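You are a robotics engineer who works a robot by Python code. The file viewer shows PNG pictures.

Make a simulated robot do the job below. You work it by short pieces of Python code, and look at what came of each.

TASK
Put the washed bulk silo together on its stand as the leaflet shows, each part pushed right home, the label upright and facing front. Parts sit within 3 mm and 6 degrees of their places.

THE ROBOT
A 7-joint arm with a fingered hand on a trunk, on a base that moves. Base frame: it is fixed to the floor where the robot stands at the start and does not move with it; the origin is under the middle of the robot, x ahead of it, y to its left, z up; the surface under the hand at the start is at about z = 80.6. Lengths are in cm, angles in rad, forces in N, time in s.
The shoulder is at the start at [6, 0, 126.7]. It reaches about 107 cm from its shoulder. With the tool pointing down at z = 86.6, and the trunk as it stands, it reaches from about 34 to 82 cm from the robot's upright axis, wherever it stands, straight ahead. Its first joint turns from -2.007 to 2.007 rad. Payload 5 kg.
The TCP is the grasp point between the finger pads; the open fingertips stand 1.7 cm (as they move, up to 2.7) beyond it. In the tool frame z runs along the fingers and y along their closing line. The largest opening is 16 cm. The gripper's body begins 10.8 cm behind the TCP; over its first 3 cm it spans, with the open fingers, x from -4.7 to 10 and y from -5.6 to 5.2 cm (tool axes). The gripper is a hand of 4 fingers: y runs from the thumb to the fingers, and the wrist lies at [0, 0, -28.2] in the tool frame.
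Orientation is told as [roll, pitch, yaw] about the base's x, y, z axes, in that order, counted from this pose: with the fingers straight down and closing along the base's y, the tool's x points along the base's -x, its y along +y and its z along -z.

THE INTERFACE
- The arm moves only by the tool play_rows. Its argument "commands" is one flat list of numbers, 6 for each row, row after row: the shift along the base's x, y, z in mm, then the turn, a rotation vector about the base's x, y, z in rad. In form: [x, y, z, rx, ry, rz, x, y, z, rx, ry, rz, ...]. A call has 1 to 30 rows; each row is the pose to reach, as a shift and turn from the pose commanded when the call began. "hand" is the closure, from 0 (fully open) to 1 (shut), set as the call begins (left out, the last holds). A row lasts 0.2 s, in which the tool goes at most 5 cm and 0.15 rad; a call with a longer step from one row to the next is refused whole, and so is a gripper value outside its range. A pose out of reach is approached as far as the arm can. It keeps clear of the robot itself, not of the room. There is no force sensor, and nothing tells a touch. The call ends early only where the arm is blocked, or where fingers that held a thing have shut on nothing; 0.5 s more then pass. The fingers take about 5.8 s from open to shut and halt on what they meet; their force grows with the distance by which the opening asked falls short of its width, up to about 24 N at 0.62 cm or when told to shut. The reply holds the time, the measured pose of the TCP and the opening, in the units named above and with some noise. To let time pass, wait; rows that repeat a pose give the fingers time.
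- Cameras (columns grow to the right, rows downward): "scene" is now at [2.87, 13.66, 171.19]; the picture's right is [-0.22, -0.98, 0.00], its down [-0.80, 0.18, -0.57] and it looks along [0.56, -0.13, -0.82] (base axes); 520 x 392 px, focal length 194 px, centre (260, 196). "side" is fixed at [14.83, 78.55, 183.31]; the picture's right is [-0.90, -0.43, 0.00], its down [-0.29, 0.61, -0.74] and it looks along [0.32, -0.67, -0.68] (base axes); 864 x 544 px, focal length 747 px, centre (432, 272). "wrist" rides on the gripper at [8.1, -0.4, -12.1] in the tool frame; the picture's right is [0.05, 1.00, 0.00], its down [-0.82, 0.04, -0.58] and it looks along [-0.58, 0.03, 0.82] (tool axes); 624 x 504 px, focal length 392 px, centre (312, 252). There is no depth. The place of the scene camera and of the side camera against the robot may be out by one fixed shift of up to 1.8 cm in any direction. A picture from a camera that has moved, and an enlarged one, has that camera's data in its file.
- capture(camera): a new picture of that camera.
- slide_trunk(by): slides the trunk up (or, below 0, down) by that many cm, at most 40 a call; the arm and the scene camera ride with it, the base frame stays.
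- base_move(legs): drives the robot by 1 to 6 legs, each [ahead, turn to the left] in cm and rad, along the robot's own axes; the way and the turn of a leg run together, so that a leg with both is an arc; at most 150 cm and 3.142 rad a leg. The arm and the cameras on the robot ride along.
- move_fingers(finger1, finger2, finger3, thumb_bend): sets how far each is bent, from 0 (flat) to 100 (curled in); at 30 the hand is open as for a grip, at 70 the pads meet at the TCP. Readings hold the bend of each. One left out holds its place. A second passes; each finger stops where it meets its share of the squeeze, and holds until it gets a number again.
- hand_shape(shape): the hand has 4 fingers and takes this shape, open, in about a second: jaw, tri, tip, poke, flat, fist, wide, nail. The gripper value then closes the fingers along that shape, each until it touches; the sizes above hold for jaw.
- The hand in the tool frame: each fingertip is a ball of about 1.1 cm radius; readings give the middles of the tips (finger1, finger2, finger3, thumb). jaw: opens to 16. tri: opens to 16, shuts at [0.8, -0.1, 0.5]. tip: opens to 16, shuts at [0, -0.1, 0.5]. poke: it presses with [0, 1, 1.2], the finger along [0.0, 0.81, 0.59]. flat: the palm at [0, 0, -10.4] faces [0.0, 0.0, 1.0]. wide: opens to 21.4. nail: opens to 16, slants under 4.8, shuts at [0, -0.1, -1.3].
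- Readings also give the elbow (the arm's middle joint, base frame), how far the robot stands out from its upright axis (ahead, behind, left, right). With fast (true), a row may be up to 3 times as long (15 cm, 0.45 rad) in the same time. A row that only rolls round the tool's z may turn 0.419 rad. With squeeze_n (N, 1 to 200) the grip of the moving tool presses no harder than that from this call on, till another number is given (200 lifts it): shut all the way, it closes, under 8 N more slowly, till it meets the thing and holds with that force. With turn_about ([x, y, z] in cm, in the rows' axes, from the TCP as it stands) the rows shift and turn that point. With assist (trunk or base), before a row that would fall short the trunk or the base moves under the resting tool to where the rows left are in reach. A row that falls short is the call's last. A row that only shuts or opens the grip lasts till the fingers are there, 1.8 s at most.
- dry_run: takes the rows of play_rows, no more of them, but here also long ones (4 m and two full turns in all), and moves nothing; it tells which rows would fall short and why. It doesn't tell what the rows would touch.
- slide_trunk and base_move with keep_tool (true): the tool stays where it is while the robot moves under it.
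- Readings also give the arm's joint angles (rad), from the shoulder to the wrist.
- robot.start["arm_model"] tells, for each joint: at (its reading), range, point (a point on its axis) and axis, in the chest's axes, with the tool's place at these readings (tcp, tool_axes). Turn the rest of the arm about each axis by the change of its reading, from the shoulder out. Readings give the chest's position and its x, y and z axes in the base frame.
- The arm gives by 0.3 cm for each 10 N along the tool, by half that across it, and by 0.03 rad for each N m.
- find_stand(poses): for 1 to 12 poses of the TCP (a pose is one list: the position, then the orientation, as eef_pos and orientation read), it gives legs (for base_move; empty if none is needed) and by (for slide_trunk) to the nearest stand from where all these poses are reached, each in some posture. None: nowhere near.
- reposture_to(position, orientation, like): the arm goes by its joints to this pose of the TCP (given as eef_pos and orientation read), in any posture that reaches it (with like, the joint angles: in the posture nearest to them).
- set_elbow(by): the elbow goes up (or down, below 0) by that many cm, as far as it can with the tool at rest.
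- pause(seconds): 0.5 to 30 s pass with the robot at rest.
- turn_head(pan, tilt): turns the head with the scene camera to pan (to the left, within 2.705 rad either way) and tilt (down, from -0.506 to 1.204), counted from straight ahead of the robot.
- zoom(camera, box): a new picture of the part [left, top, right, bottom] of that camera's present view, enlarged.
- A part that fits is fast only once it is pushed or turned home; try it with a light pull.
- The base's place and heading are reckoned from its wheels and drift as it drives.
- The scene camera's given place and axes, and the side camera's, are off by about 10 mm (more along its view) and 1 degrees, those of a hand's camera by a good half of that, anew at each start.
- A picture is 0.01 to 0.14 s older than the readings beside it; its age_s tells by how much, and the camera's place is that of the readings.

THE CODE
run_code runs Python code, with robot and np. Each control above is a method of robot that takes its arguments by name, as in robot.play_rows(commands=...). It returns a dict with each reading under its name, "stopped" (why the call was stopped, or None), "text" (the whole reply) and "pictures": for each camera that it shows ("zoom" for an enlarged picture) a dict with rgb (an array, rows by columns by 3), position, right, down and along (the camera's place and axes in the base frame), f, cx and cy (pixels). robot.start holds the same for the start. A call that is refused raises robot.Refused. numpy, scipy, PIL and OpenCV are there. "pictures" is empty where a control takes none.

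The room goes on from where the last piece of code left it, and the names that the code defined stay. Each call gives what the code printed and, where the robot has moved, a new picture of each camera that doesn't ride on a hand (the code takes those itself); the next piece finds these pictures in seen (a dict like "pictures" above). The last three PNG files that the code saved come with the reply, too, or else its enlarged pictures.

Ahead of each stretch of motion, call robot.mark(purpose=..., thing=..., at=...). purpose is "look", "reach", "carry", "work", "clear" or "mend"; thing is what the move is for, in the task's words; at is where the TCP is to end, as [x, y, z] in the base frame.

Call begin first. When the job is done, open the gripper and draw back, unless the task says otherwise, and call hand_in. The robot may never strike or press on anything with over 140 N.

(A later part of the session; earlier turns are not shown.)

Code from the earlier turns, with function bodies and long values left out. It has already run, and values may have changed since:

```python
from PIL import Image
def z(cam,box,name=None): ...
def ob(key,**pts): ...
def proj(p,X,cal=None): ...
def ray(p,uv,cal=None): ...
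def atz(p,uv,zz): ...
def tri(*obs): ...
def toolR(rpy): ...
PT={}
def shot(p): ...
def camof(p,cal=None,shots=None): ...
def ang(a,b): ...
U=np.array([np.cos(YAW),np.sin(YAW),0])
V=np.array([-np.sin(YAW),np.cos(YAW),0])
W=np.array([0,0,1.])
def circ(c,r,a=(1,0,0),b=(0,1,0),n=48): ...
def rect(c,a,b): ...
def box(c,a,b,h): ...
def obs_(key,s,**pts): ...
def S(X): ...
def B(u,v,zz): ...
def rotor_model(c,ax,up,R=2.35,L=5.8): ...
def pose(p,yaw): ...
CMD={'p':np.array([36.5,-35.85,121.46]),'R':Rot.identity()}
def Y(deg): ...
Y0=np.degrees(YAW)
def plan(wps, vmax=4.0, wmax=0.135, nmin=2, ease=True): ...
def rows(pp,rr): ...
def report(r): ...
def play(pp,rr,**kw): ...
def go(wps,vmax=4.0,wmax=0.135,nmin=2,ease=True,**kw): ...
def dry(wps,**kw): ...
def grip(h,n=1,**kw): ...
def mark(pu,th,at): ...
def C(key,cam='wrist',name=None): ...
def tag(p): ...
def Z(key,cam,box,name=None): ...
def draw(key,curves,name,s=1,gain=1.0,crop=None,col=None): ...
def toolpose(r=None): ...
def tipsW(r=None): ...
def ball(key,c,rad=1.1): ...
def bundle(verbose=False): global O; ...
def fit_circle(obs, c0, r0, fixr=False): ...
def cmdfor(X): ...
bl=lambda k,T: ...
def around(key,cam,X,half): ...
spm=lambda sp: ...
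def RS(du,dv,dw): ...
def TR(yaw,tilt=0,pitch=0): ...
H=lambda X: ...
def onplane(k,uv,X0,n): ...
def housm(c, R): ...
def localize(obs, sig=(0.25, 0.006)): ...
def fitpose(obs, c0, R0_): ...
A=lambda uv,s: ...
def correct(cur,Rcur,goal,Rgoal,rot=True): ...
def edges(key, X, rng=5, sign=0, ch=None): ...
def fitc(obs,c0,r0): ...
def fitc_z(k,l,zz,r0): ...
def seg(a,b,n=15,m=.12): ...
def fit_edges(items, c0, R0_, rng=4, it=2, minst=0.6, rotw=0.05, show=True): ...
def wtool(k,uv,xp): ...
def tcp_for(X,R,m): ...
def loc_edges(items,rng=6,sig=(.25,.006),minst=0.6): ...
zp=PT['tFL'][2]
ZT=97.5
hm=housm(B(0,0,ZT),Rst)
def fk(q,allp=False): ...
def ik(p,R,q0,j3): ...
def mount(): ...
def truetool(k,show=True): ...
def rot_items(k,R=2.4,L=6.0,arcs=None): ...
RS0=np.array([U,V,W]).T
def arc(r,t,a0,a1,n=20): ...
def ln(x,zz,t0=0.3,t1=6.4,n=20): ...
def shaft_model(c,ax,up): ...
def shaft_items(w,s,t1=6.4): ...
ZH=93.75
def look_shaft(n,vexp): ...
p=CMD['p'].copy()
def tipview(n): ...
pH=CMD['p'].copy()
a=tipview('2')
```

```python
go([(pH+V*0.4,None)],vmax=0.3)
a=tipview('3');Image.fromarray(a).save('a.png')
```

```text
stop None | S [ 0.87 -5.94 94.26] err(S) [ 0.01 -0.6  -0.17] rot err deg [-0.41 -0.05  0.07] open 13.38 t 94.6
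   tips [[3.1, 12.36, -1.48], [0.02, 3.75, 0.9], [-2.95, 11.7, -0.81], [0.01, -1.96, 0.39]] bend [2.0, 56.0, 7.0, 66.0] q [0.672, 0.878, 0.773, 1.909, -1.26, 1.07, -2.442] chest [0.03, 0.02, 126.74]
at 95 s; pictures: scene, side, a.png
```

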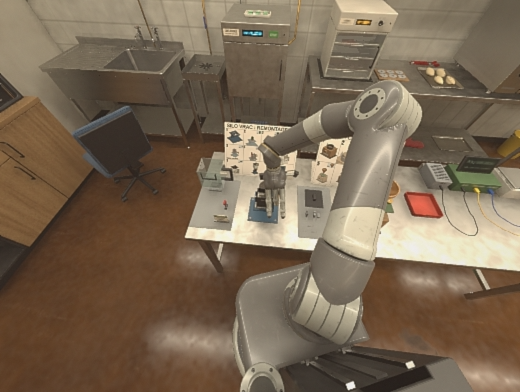

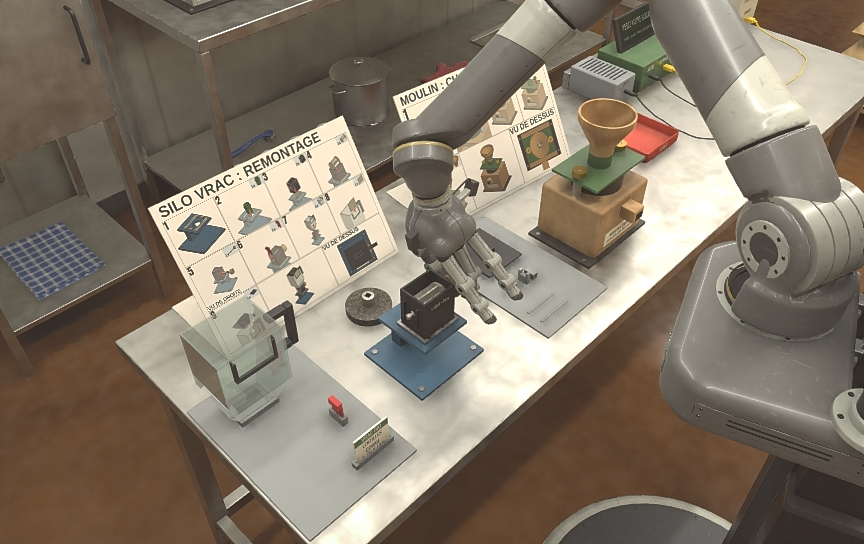

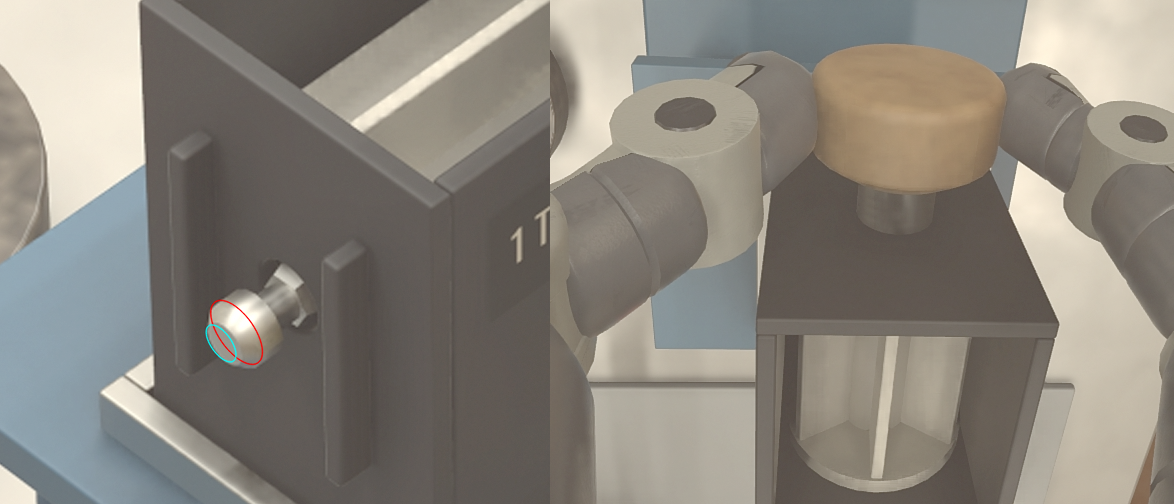

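```python
mark('clear','shaft',pH+W*6)
go([(pH-V*0.12,None)],vmax=0.4,squeeze_n=10)
r=robot.move_fingers(finger2=53,thumb_bend=61);report(r)
cl=[tri(('s_lab',a),('c_lab',np.array(b)/2))[0] for a,b in [((229,78),(599,272)),((254,59),(633,273)),((314,111),(616,341)),((288,131),(583,339))]]
print(S(np.array(cl)))
X,e=tri(('s_lab',(271,92)),('w12',A((389,708),2)),('w11',A((517,620),2)));print(S(X),e)
ct=X
RC=TR(Y0+90,3,0)
mark('reach','clip',ct+W*0.1)
p=CMD['p']
w=[(p+W*5-V*0.3,None),(B(0,-2,102.5),RC),(B(-0.5,12,101),RC),(ct+W*9-V*0.8-U*0.3,RC),(ct+W*4,RC)]
pp,rr=plan(w,vmax=3.0)
play(pp[:3],rr[:3]);play(pp[3:],rr[3:],hand=0.78)
C('w31');around('s31','side',ct-W*2,45);Z('w31a','wrist',[210,100,410,262])
around('st4','side',B(0,3.8,ZH+1),36)
draw('w31',[ct],'a.png',2);draw('s31',[ct],'b.png',1.5);draw('st4',shaft_model(B(0,-3.6,ZH),V,W)[3:5],'c.png',1.5,1.4)
```

```text
stop None | S [ 0.54 -5.81 94.31] err(S) [-0.32  0.05 -0.12] rot err deg [-0.01  0.07  0.28] open 13.92 t 95.4
   tips [[3.1, 12.36, -1.48], [-0.1, 3.42, 0.93], [-3.03, 11.56, -0.58], [0.01, -2.63, 0.34]] bend [2.0, 58.0, 9.0, 64.0] q [0.677, 0.878, 0.777, 1.915, -1.255, 1.065, -2.445] chest [-0.07, -0.02, 126.61]
stop None | S [ 0.94 -5.89 94.3 ] err(S) [ 0.08 -0.03 -0.13] rot err deg [-0.12 -0.21  0.21] open 14.5 t 96.6
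   tips [[3.1, 12.36, -1.48], [-0.07, 4.63, 0.7], [-3.02, 11.14, -0.4], [-0.08, -3.05, 0.44]] bend [2.0, 52.0, 11.0, 61.0] q [0.677, 0.876, 0.775, 1.913, -1.255, 1.063, -2.445] chest [-0.02, -0.04, 126.61]
[[ 1.64 21.27 85.91]
 [ 1.77 20.32 85.77]
 [-0.69 20.31 85.8 ]
 [-0.74 21.26 85.84]]
[ 0.46 20.74 85.84] [0.07 0.06 0.01]
stop None | S [  0.88  -5.84 100.39] err(S) [ 0.11 -0.07 -0.  ] rot err deg [-0.07 -0.06  0.09] open 14.45 t 97.7
   tips [[3.1, 12.36, -1.48], [0.04, 4.46, 0.75], [-2.96, 11.07, -0.37], [-0.08, -3.05, 0.44]] bend [2.0, 53.0, 11.0, 61.0] q [0.759, 0.766, 0.864, 1.929, -1.145, 1.121, -2.562] chest [0.03, -0.06, 126.76]
stop None | S [ 0.4  20.81 89.8 ] err(S) [-0.07  0.07 -0.04] rot err deg [-0.11 -0.08  0.23] open 3.5 t 100.8
   tips [[3.01, 12.58, -1.53], [0.0, 2.78, 0.54], [-2.99, 12.38, -1.5], [0.05, -3.02, 0.43]] bend [1.0, 61.0, 2.0, 61.0] q [0.223, 1.126, 0.785, 1.548, -1.189, 1.065, -2.224] chest [0.0, -0.05, 126.79]
at 101 s; pictures: scene, side, a.png, b.png, c.png
```

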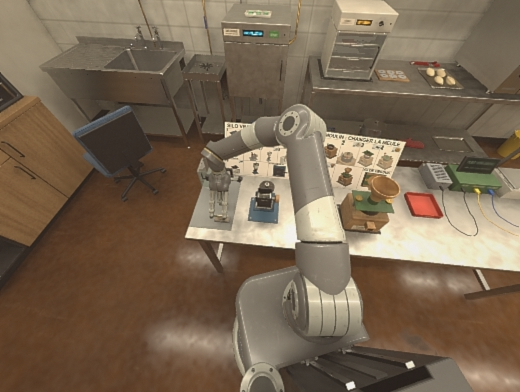

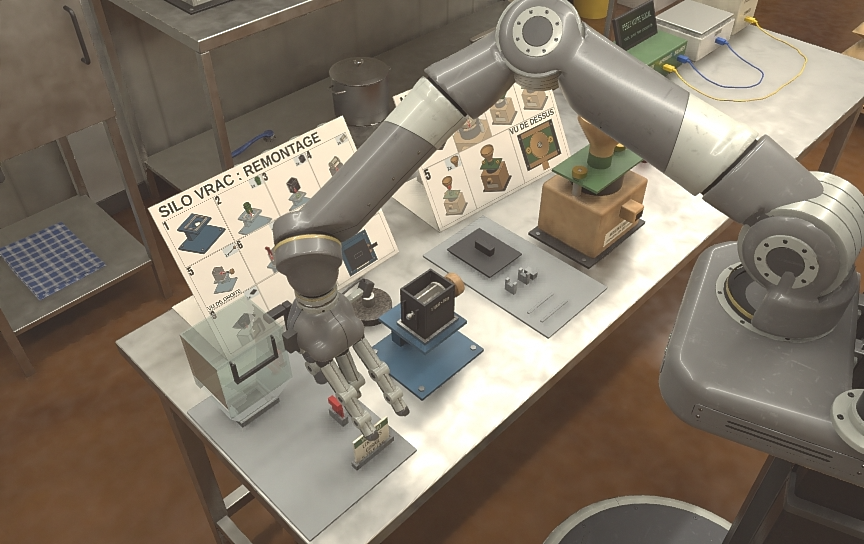

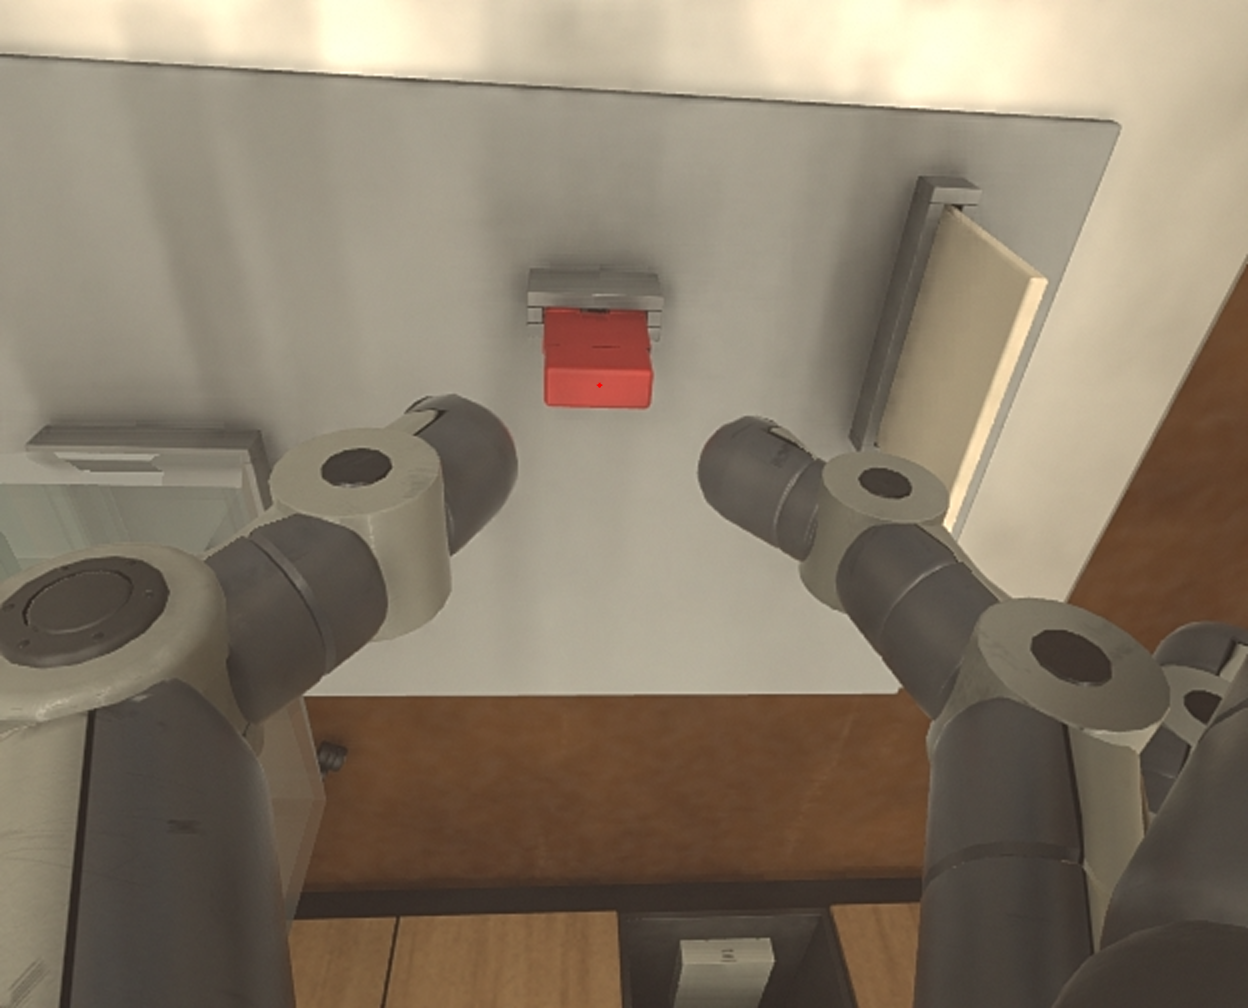

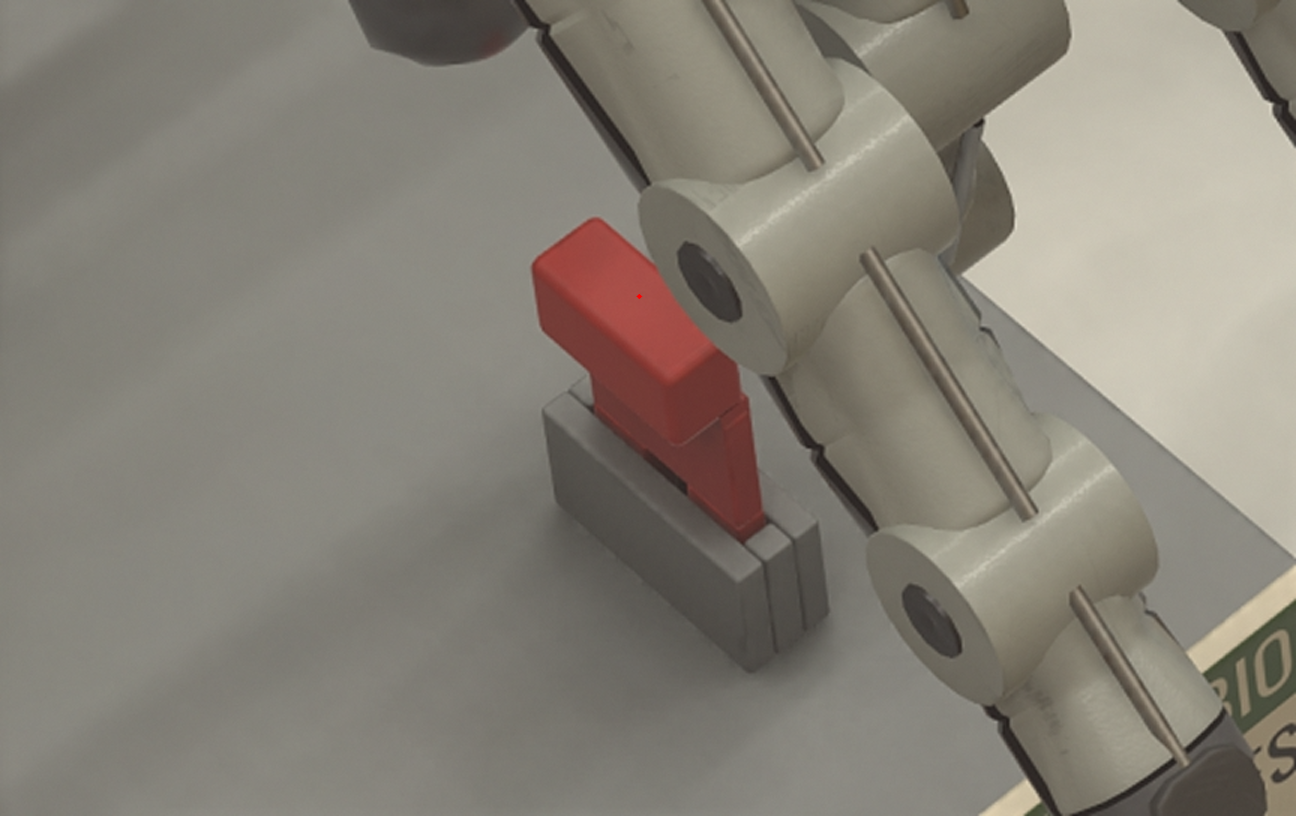

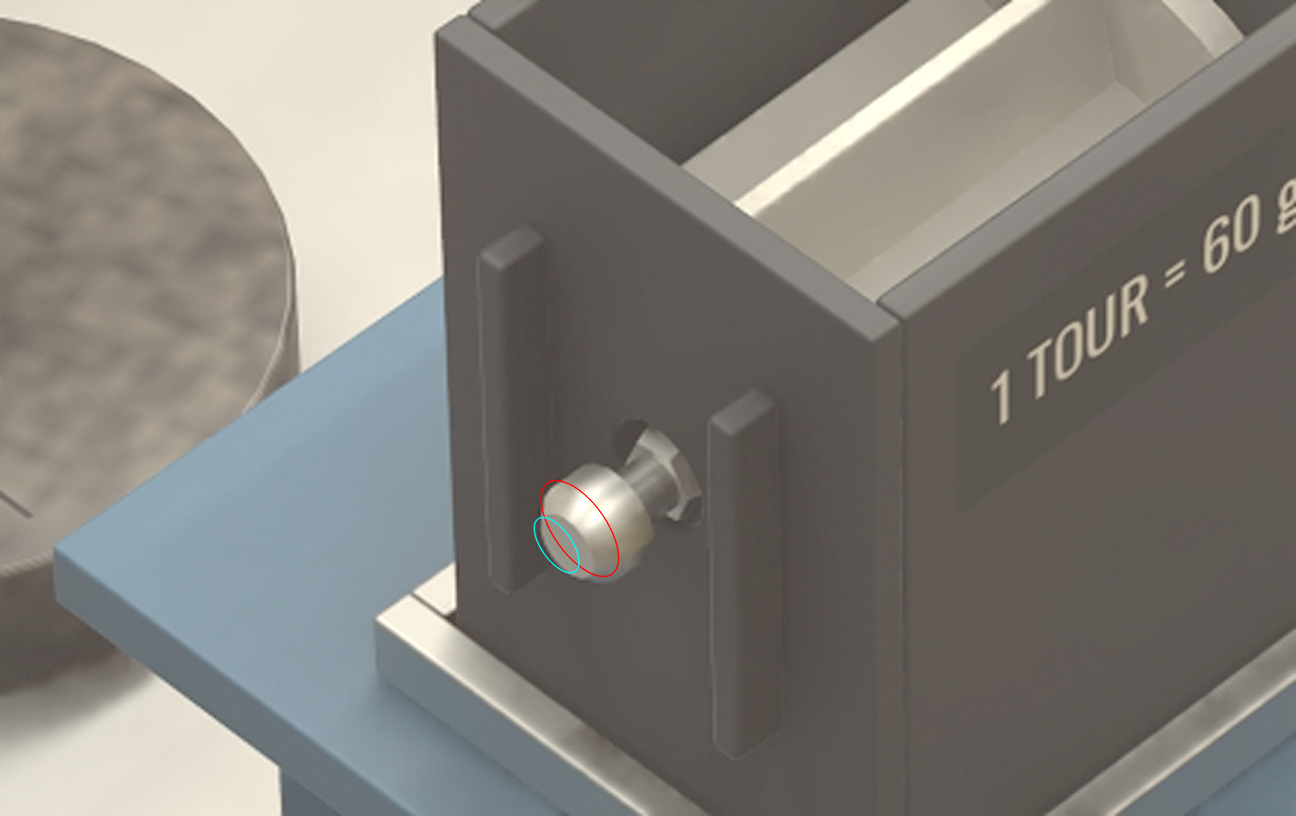

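```python
localize([('w31','mLFR',A((1120,123),2)),('w31','labR',A((1047,280),2)),('w31',ct,A((598,387),2))],sig=(.1,.002))
p,R=truetool('w31')
draw('w31a',[],'a.png',2,1.2)
wall=B(0,3.57,0)
print('guide roots',S(np.array([onplane('st4',A(uv,1.5),wall,V) for uv in[(522,224),(546,239),(755,387),(778,403),(781,732)]])))
print('guide out',S(onplane('st4',A((498,272),1.5),B(1.42,0,0),U)),S(onplane('st4',A((708,421),1.5),B(-1.42,0,0),U)))
print('head rear top',S(onplane('st4',A((558,541),1.5),B(0,0,0),U)))
print('clip head',S(np.array([onplane('s31',A(uv,1.5),B(0,21.27,0),V) for uv in[(531,264),(541,328),(668,386),(676,446)]])))
print('clip plate',S(np.array([onplane('s31',A(uv,1.5),B(0,20.6,0),V) for uv in[(645,449),(688,487),(722,417),(740,535)]])))
print('front',S(np.array([onplane('s31',A(uv,1.5),B(-0.86,0,0),U) for uv in[(722,417),(747,397),(740,535),(764,518)]])))
print('top wrist',S(np.array([atz('w31',A(uv,2),85.84) for uv in[(544,366),(654,369),(651,408),(544,406)]])))
```

```text
loc [ 0.02 -0.07  0.07] [-0.06  0.02  0.07] max px 1.1482702958220727
true tool [ 0.43 20.65 89.68] minus cmd [-0.04 -0.09 -0.16] rot [-0.   -0.04  0.17]
guide roots [[ 1.78  3.57 95.78]
 [ 1.45  3.57 95.81]
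 [-1.32  3.57 95.82]
 [-1.62  3.57 95.83]
 [-1.59  3.57 91.39]]
guide out [ 1.42  4.22 95.86] [-1.42  4.27 95.95]
head rear top [-0.    4.88 93.79]
clip head [[ 1.75 21.27 85.75]
 [ 1.74 21.27 84.58]
 [-0.65 21.27 85.71]
 [-0.64 21.27 84.61]]
clip plate [[ 1.   20.6  82.38]
 [ 0.24 20.6  82.38]
 [-0.63 20.6  84.5 ]
 [-0.68 20.6  82.34]]
front [[-0.86 20.75 84.86]
 [-0.86 20.38 84.88]
 [-0.86 20.72 82.64]
 [-0.86 20.37 82.61]]
top wrist [[ 1.69 20.26 85.84]
 [-0.77 20.25 85.84]
 [-0.79 21.24 85.84]
 [ 1.68 21.26 85.84]]
at 101 s; pictures: a.png
```

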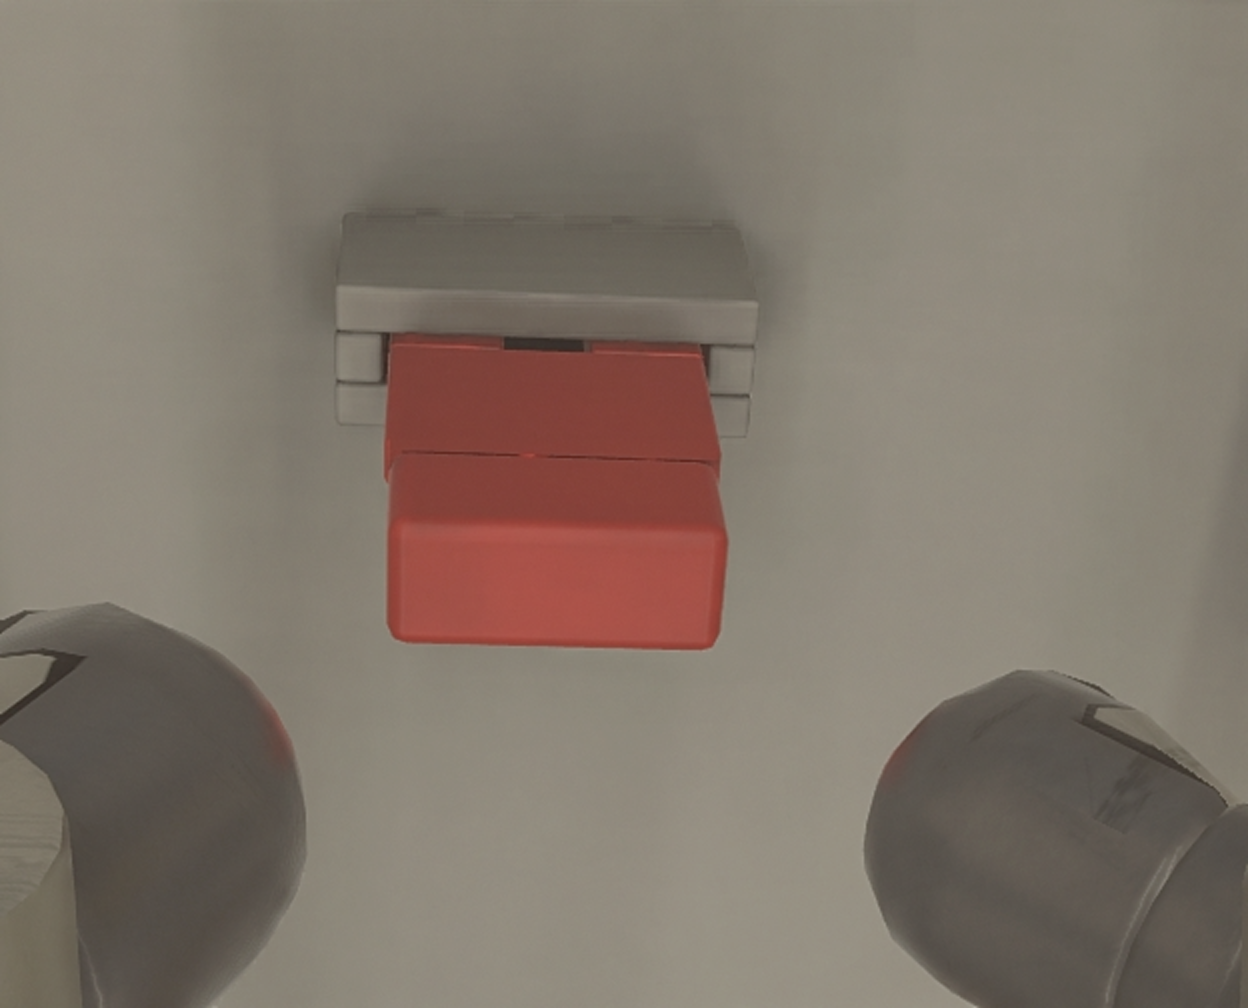

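```python
gp=B(0.46,20.82,85.47)
g=tcp_for(gp+U*0.02+V*0.08+W*0.1,RC,(0,0,0.5))
go([(g,RC)],vmax=1.6,hand=0.805)
grip(1.0,n=1,squeeze_n=7)
print(S(tipsW()))
C('w32');around('s32','side',ct-W*2,45);Z('w32a','wrist',[200,120,420,298])
draw('w32a',[],'a.png',1.6);draw('s32',[ct],'b.png',1.2)
```

```text
stop None | S [ 0.53 21.06 85.96] err(S) [ 0.03  0.16 -0.11] rot err deg [-0.11 -0.08  0.23] open 3.01 t 102.2
   tips [[3.01, 12.2, -1.3], [0.02, 2.53, 0.63], [-2.95, 12.46, -1.53], [0.02, -2.78, 0.45]] bend [3.0, 62.0, 2.0, 62.0] q [0.208, 1.196, 0.766, 1.515, -1.227, 1.031, -2.196] chest [-0.02, -0.03, 126.59]
stop None | S [ 0.54 21.06 85.95] err(S) [ 0.04  0.16 -0.12] rot err deg [-0.11 -0.08  0.23] open 2.13 t 103.5
   tips [[3.02, 10.86, -0.21], [0.0, 1.98, 0.56], [-3.06, 11.14, -0.49], [-0.03, -2.29, 0.46]] bend [16.0, 65.0, 13.0, 64.0] q [0.208, 1.196, 0.766, 1.515, -1.227, 1.03, -2.196] chest [0.01, -0.04, 126.59]
[[-10.28  18.    86.72]
 [ -1.46  21.06  85.49]
 [-10.57  24.08  87.  ]
 [  2.81  21.1   85.37]]
at 103 s; pictures: scene, side, a.png, b.png
```

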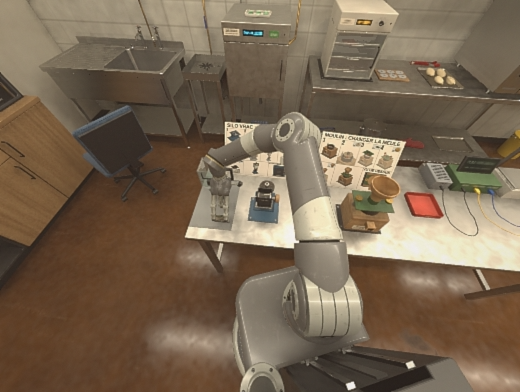

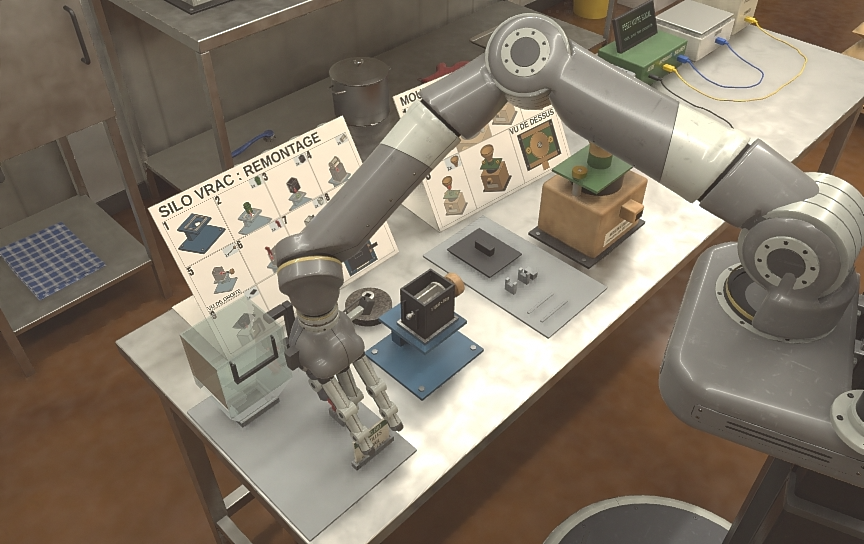

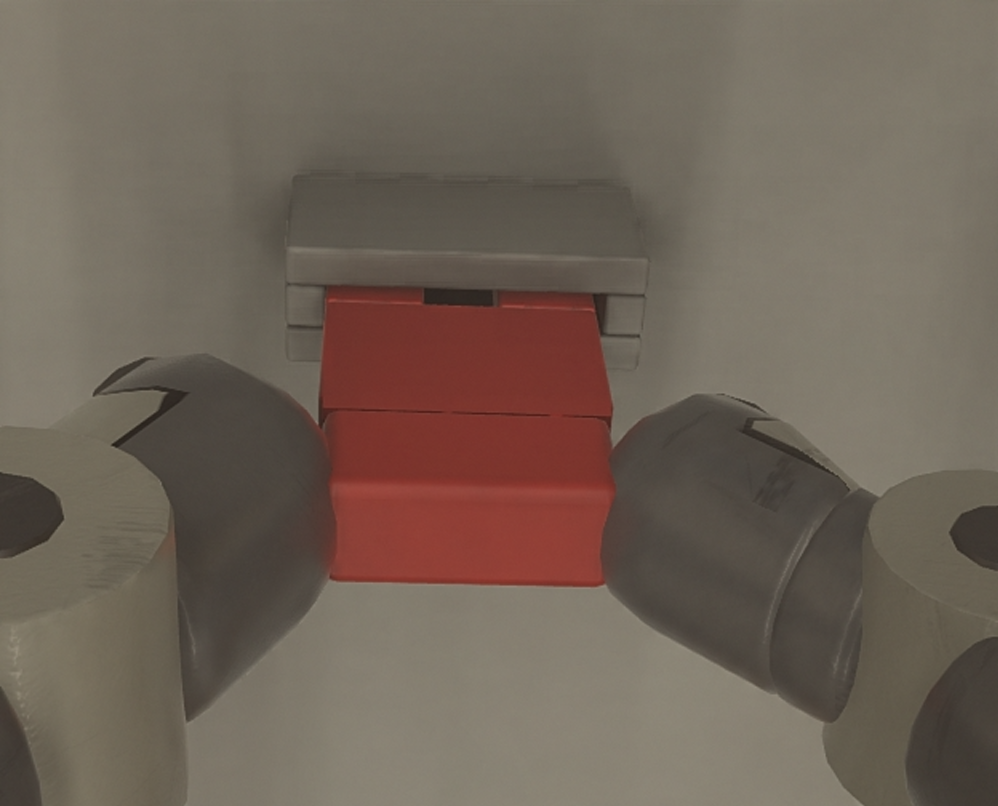

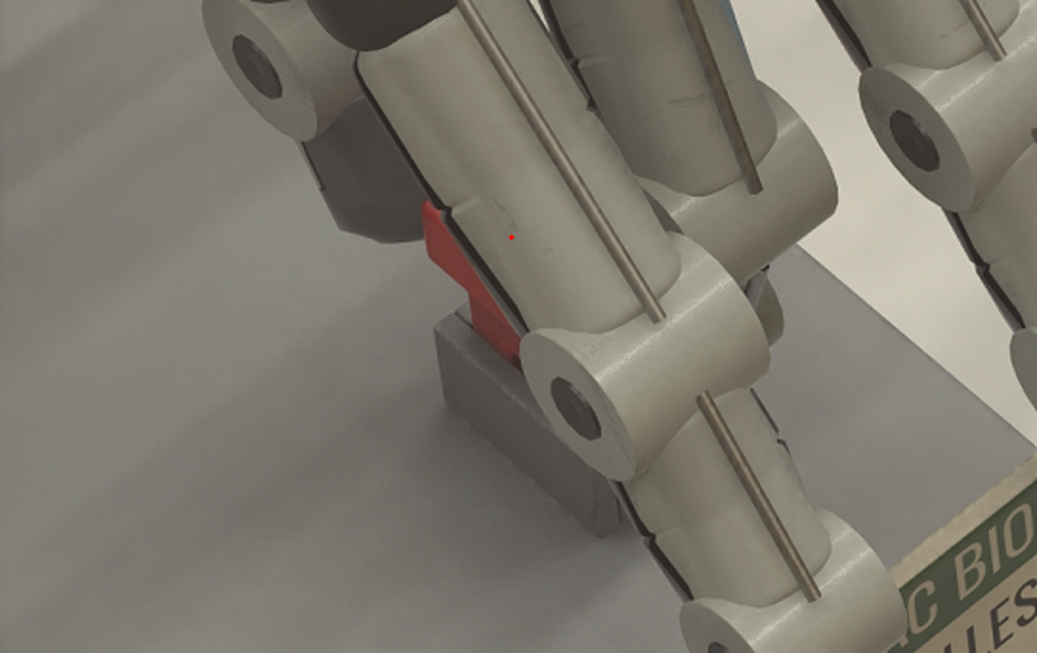

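```python
r=robot.move_fingers(finger1=12,finger3=12,finger2=67,thumb_bend=65.3);report(r)
mark('carry','clip',B(0,4.4,99.2))
go([(CMD['p']+W*2.6,RC)],vmax=1.0)
C('w33');around('s33','side',ct+U*-3,72);Z('w33a','wrist',[200,110,420,288])
draw('w33a',[],'a.png',2);draw('s33',[PT['labL'],PT['labR']],'b.png',1.2)
```

```text
stop None | S [ 0.54 21.06 86.01] err(S) [ 0.04  0.16 -0.06] rot err deg [-0.11 -0.08  0.23] open 12.04 t 104.4
   tips [[2.94, 10.91, -0.28], [-0.01, 2.17, 0.8], [-2.98, 11.22, -0.46], [0.05, -2.33, 0.55]] bend [14.0, 64.0, 11.0, 66.0] q [0.208, 1.196, 0.766, 1.515, -1.225, 1.031, -2.197] chest [-0.01, -0.04, 126.59]
stop None | S [ 0.65 20.94 88.58] err(S) [ 0.14  0.04 -0.09] rot err deg [ 0.06 -0.19  0.18] open 12.03 t 105.7
   tips [[2.94, 10.91, -0.28], [-0.01, 2.17, 0.8], [-2.98, 11.22, -0.46], [0.05, -2.33, 0.55]] bend [14.0, 64.0, 11.0, 66.0] q [0.222, 1.15, 0.784, 1.532, -1.204, 1.059, -2.218] chest [-0.01, -0.05, 126.59]
at 106 s; pictures: scene, side, a.png, b.png
```

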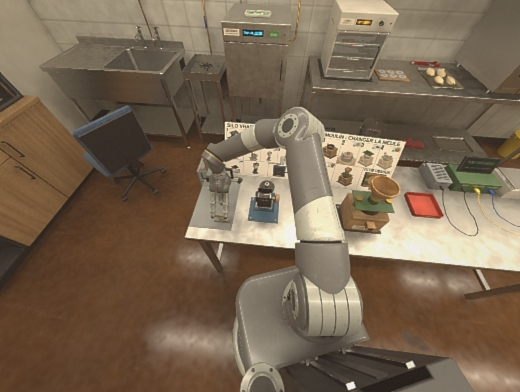

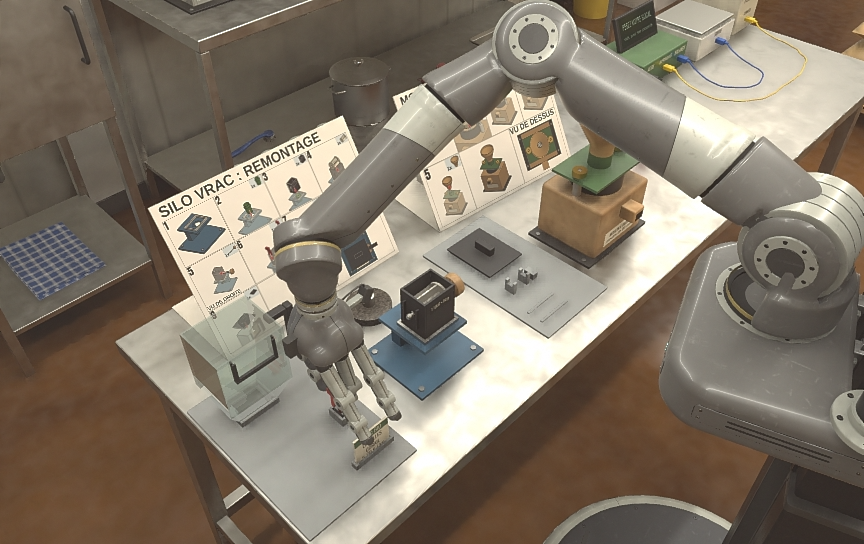

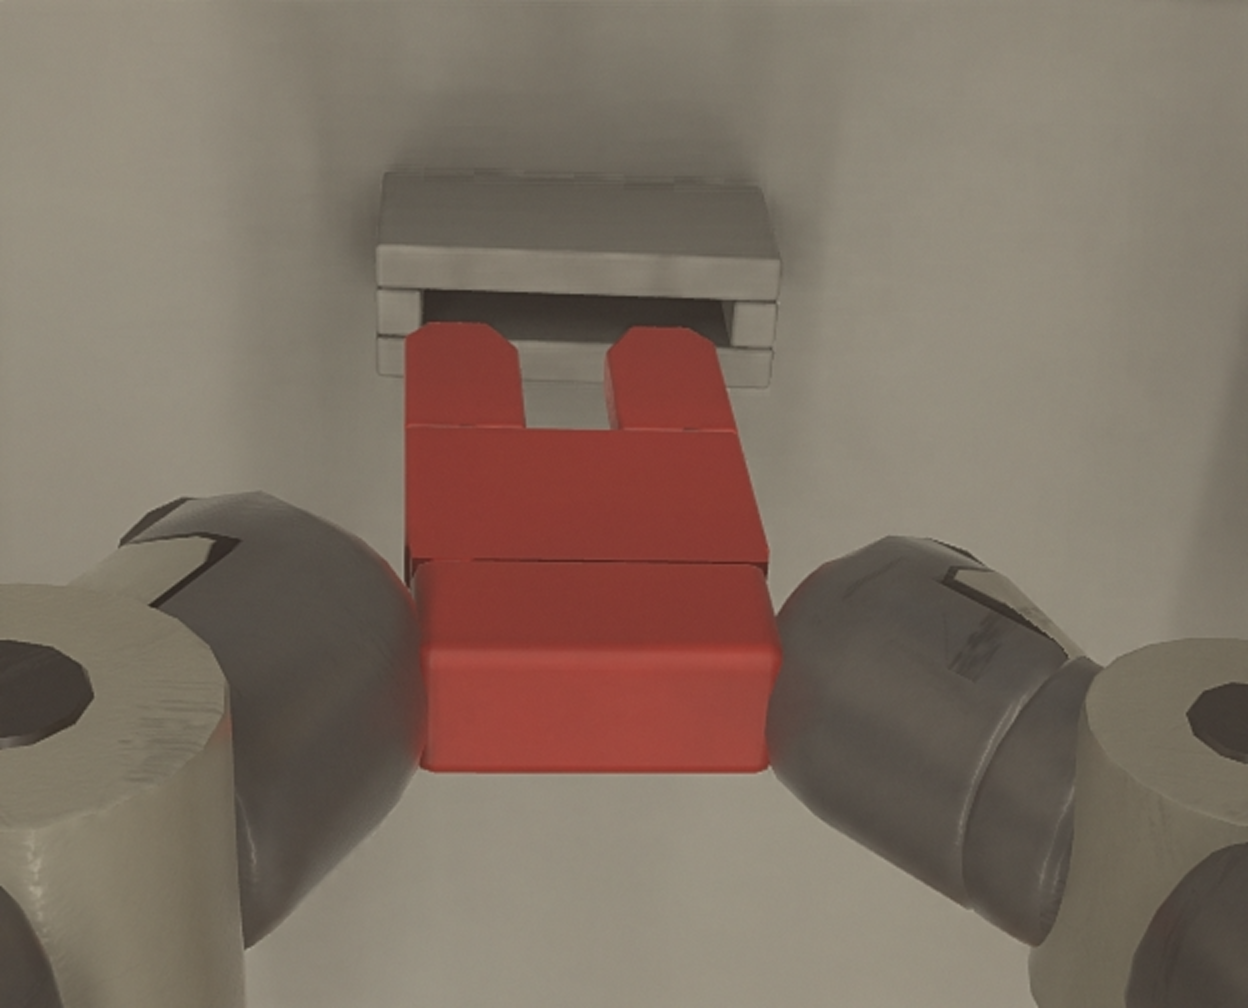

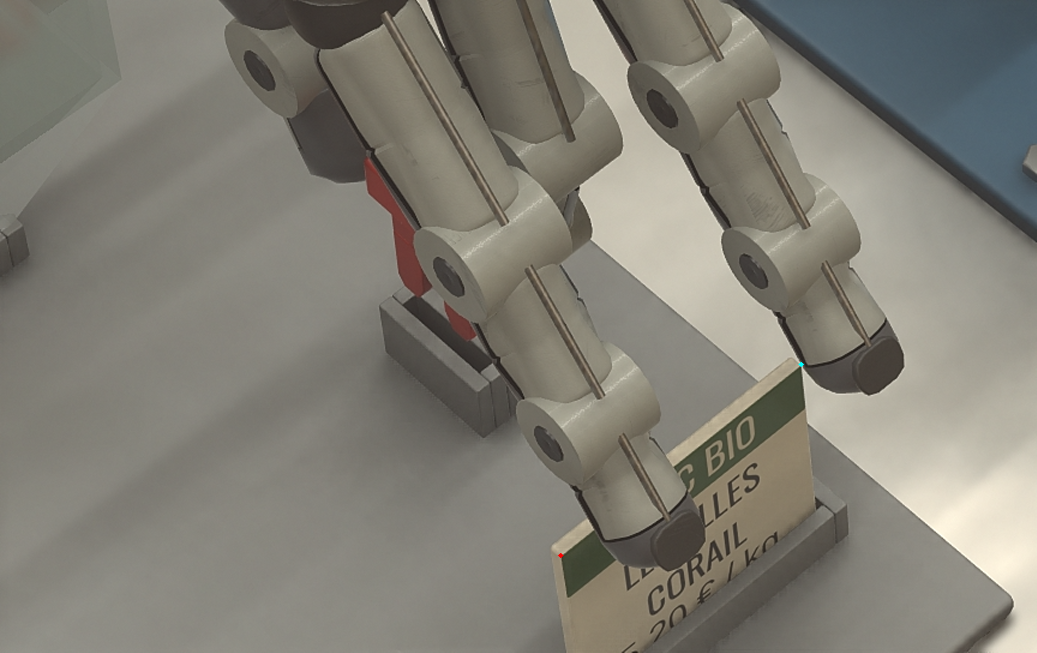

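```python
go([(B(0.3,18.5,96),RC),(B(0,9,102.5),RC),(B(-0.05,4.85,101.9),RC)],vmax=2.8)
C('w34');around('s34','side',B(0,4,97.5),50);Z('w34a','wrist',[170,40,450,266]);around('c34','scene',B(0,4,97.5),43)
draw('w34a',[],'a.png',2,1.4);draw('s34',[],'b.png',1.5,1.4);draw('c34',[],'c.png',2,1.4)
```

```text
stop None | S [ -0.     4.84 101.81] err(S) [ 0.05 -0.01 -0.09] rot err deg [ 0.06 -0.31  0.29] open 12.03 t 108.2
   tips [[2.94, 10.91, -0.28], [-0.01, 2.17, 0.8], [-2.98, 11.22, -0.46], [0.05, -2.33, 0.55]] bend [14.0, 64.0, 11.0, 66.0] q [0.656, 0.798, 0.939, 1.876, -1.065, 1.096, -2.457] chest [0.0, 0.05, 126.62]
at 108 s; pictures: scene, side, a.png, b.png, c.png
```

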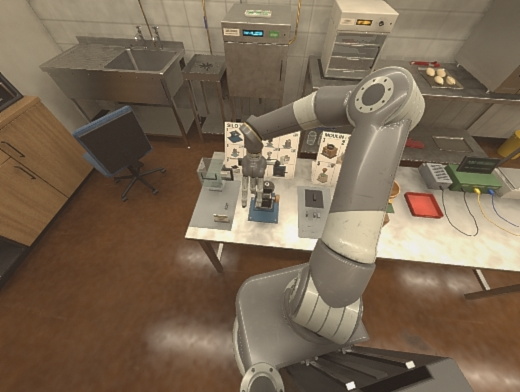

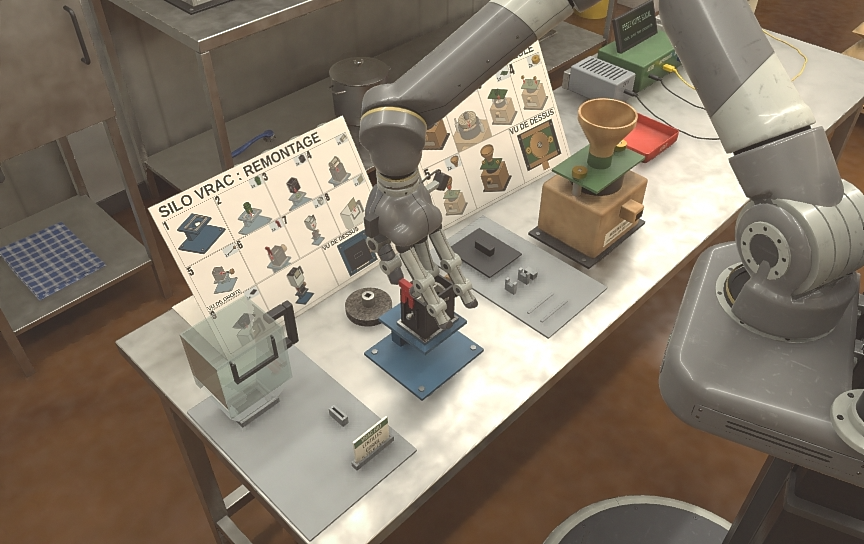

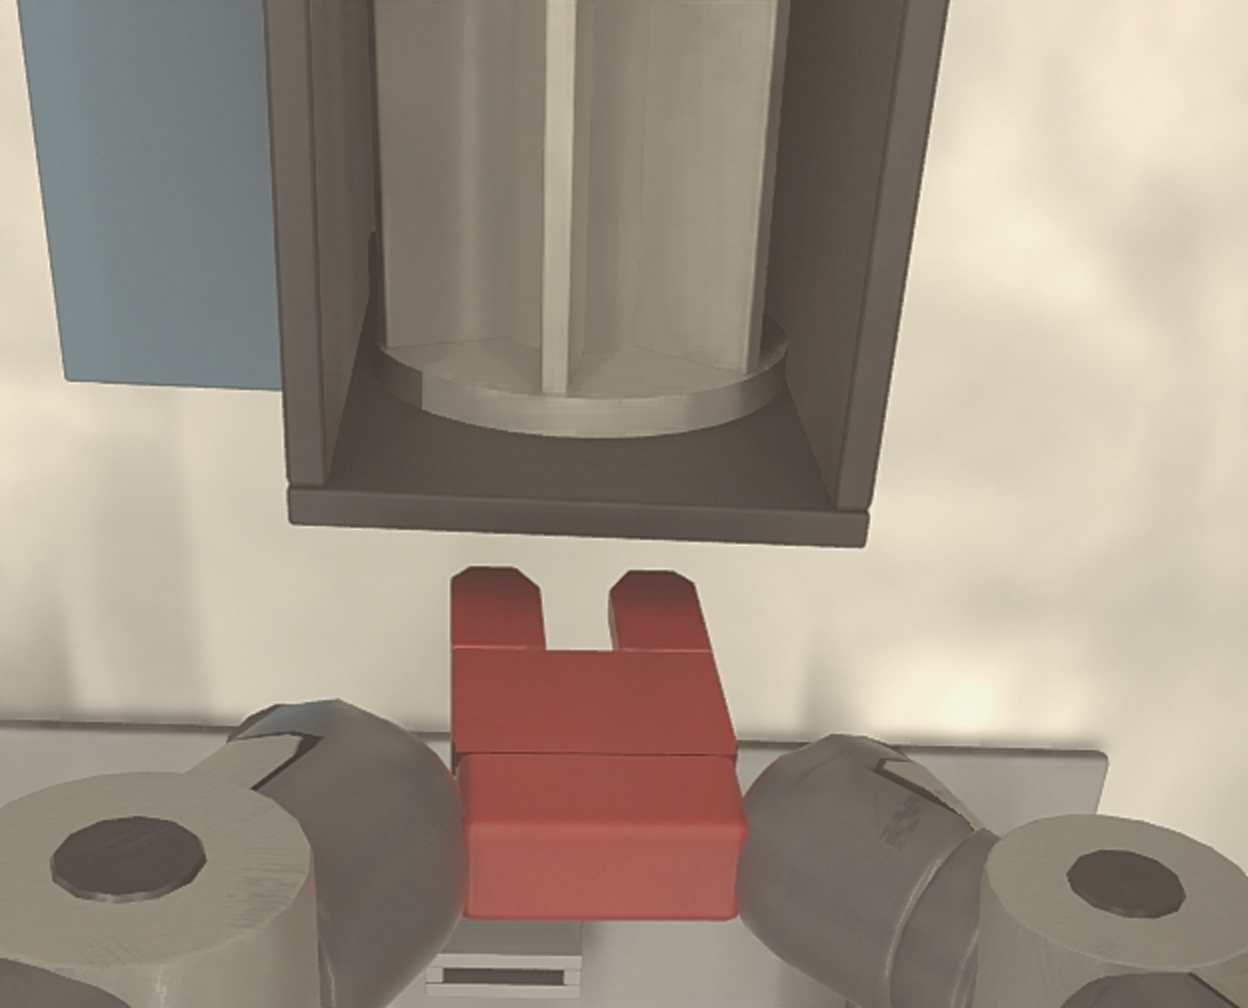

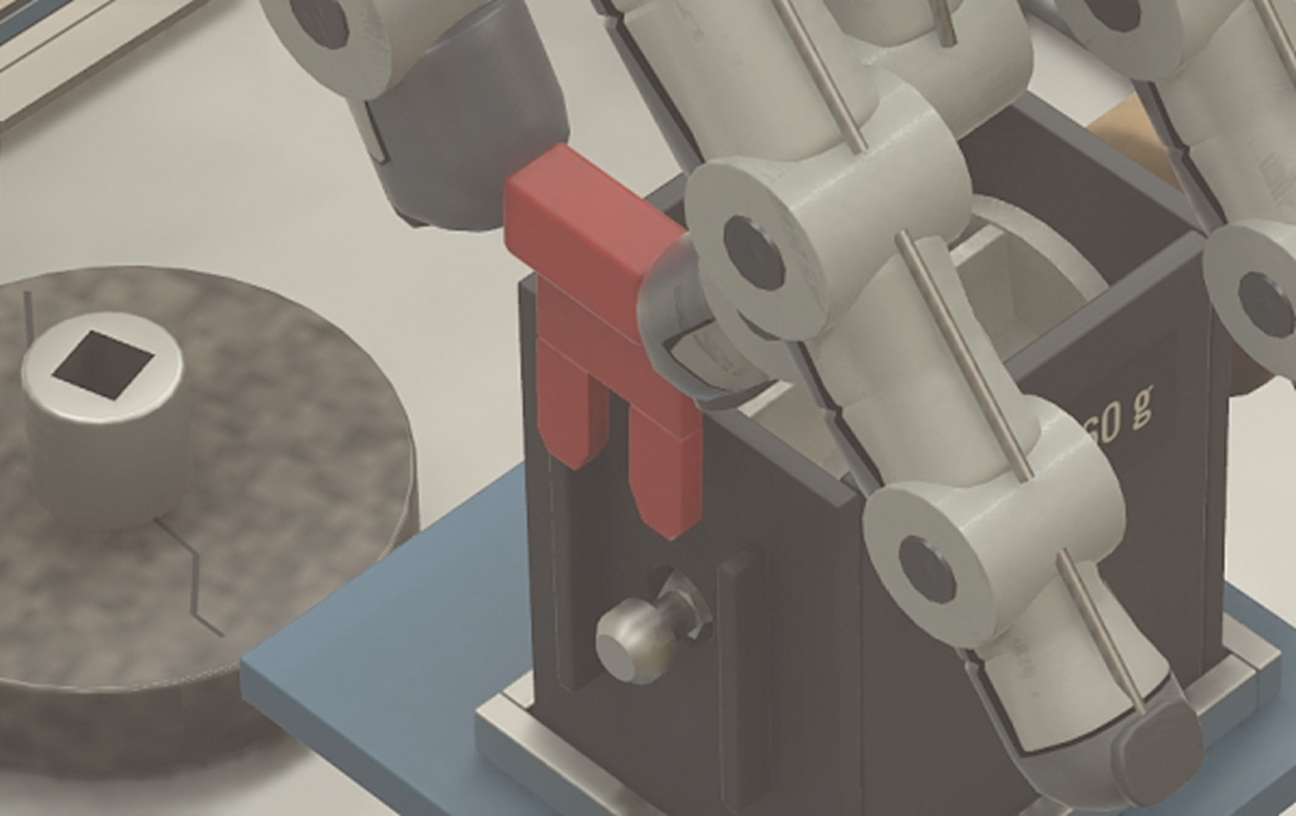

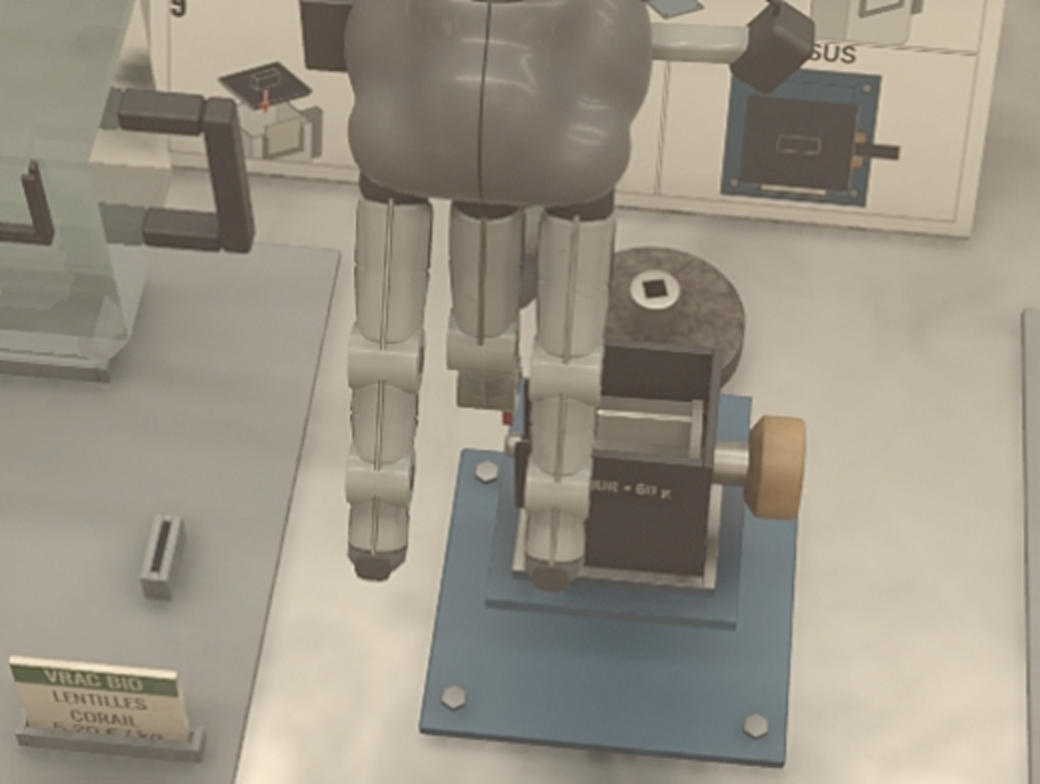

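```python
draw('w34',hm[:1]+[PT['stone']],'a.png',2,1.3)
localize([('w34a',B(2.9,3.57,ZT),A((288,524),2)),('w34a',B(-2.9,3.57,ZT),A((865,548),2)),('w34a','tBL',A((65,380),2)),('w34a','mLFR',A((1109,757),2))],sig=(.12,.002))
loc_edges([('w34',seg(B(2.9,-3,ZT),B(2.9,3.5,ZT))),('w34',seg(B(-2.9,-3,ZT),B(-2.9,3.5,ZT))),('w34a',seg(B(2.9,-1,ZT),B(2.9,3.5,ZT))),('w34a',seg(B(-2.9,-1,ZT),B(-2.9,3.5,ZT))),('w34a',seg(B(-2.9,3.57,ZT),B(2.9,3.57,ZT))),('w34a',seg(B(4,5.15,zp),B(6.9,5.15,zp)))],rng=2.5,sig=(.12,.002))
truetool('w34')
wp=[((1.3,0,-3.4),(452,647)),((-1.3,0,-3.4),(709,652)),((.36,0,-3.4),(546,649)),((-.36,0,-3.4),(621,651)),((1.3,0,-1.15),(453,752)),((-1.3,0,-1.15),(737,752)),((1.22,1,0),(463,918)),((-1.22,1,0),(739,920)),((.83,0,-5.3),(494,567)),((-.83,0,-5.3),(652,571))]
sp_=[((1.3,.36,-3.4),(537,338)),((-1.3,.36,-3.4),(682,440)),((-1.3,0,-3.4),(703,427)),((1.22,1,0),(503,180)),((1.22,0,0),(563,141)),((1.22,1,-1.2),(505,249))]
ccur,Rcl,rv=fitpose([('w34a',m,A(uv,2)) for m,uv in wp]+[('s34',m,A(uv,1.5)) for m,uv in sp_],B(0,4.1,101.6),RS0)
print('legs',S(ccur+Rcl@np.array([0,0,-5.3])))
print('vane',S(np.array([atz('w34a',A(uv,2),96.15) for uv in[(562,10),(555,388)]])),'disc',S(np.array([atz('w34a',A(uv,2),93.8) for uv in[(371,345),(789,358)]])))
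```

```text
loc [ 0.1   0.06 -0.01] [-0.2  -0.06 -0.02] max px 0.6680550037337413
loc [ 0.05  0.17 -0.05] [ 0.16  0.08 -0.07] n 96 med 0.10340325586401017
true tool [ -0.02   4.8  101.99] minus cmd [ 0.03 -0.05  0.09] rot [-0.08 -0.11  0.35]
pose S [ -0.1    4.32 101.72] rot(u,v,w) deg [ 0.76 -1.35  1.24] res [-0.8 -0.9  1.4 -2.8 -0.1 -1.7 -1.4 -2.5 -1.7  2.1  2.4  1.9 -1.3  2.8  1.   0.3  0.4  0.8 -1.9 -0.6 -0.4  3.6  1.9  5.   1.4  3.9  0.2 -3.7 -1.2 -4.1 -0.8
 -2.6]
legs [ 0.03  4.39 96.42]
vane [[ 0.35 -0.94 96.15]
 [ 0.28  2.53 96.15]] disc [[ 2.31  2.9  93.8 ]
 [-2.51  2.82 93.8 ]]
at 108 s; pictures: a.png
```

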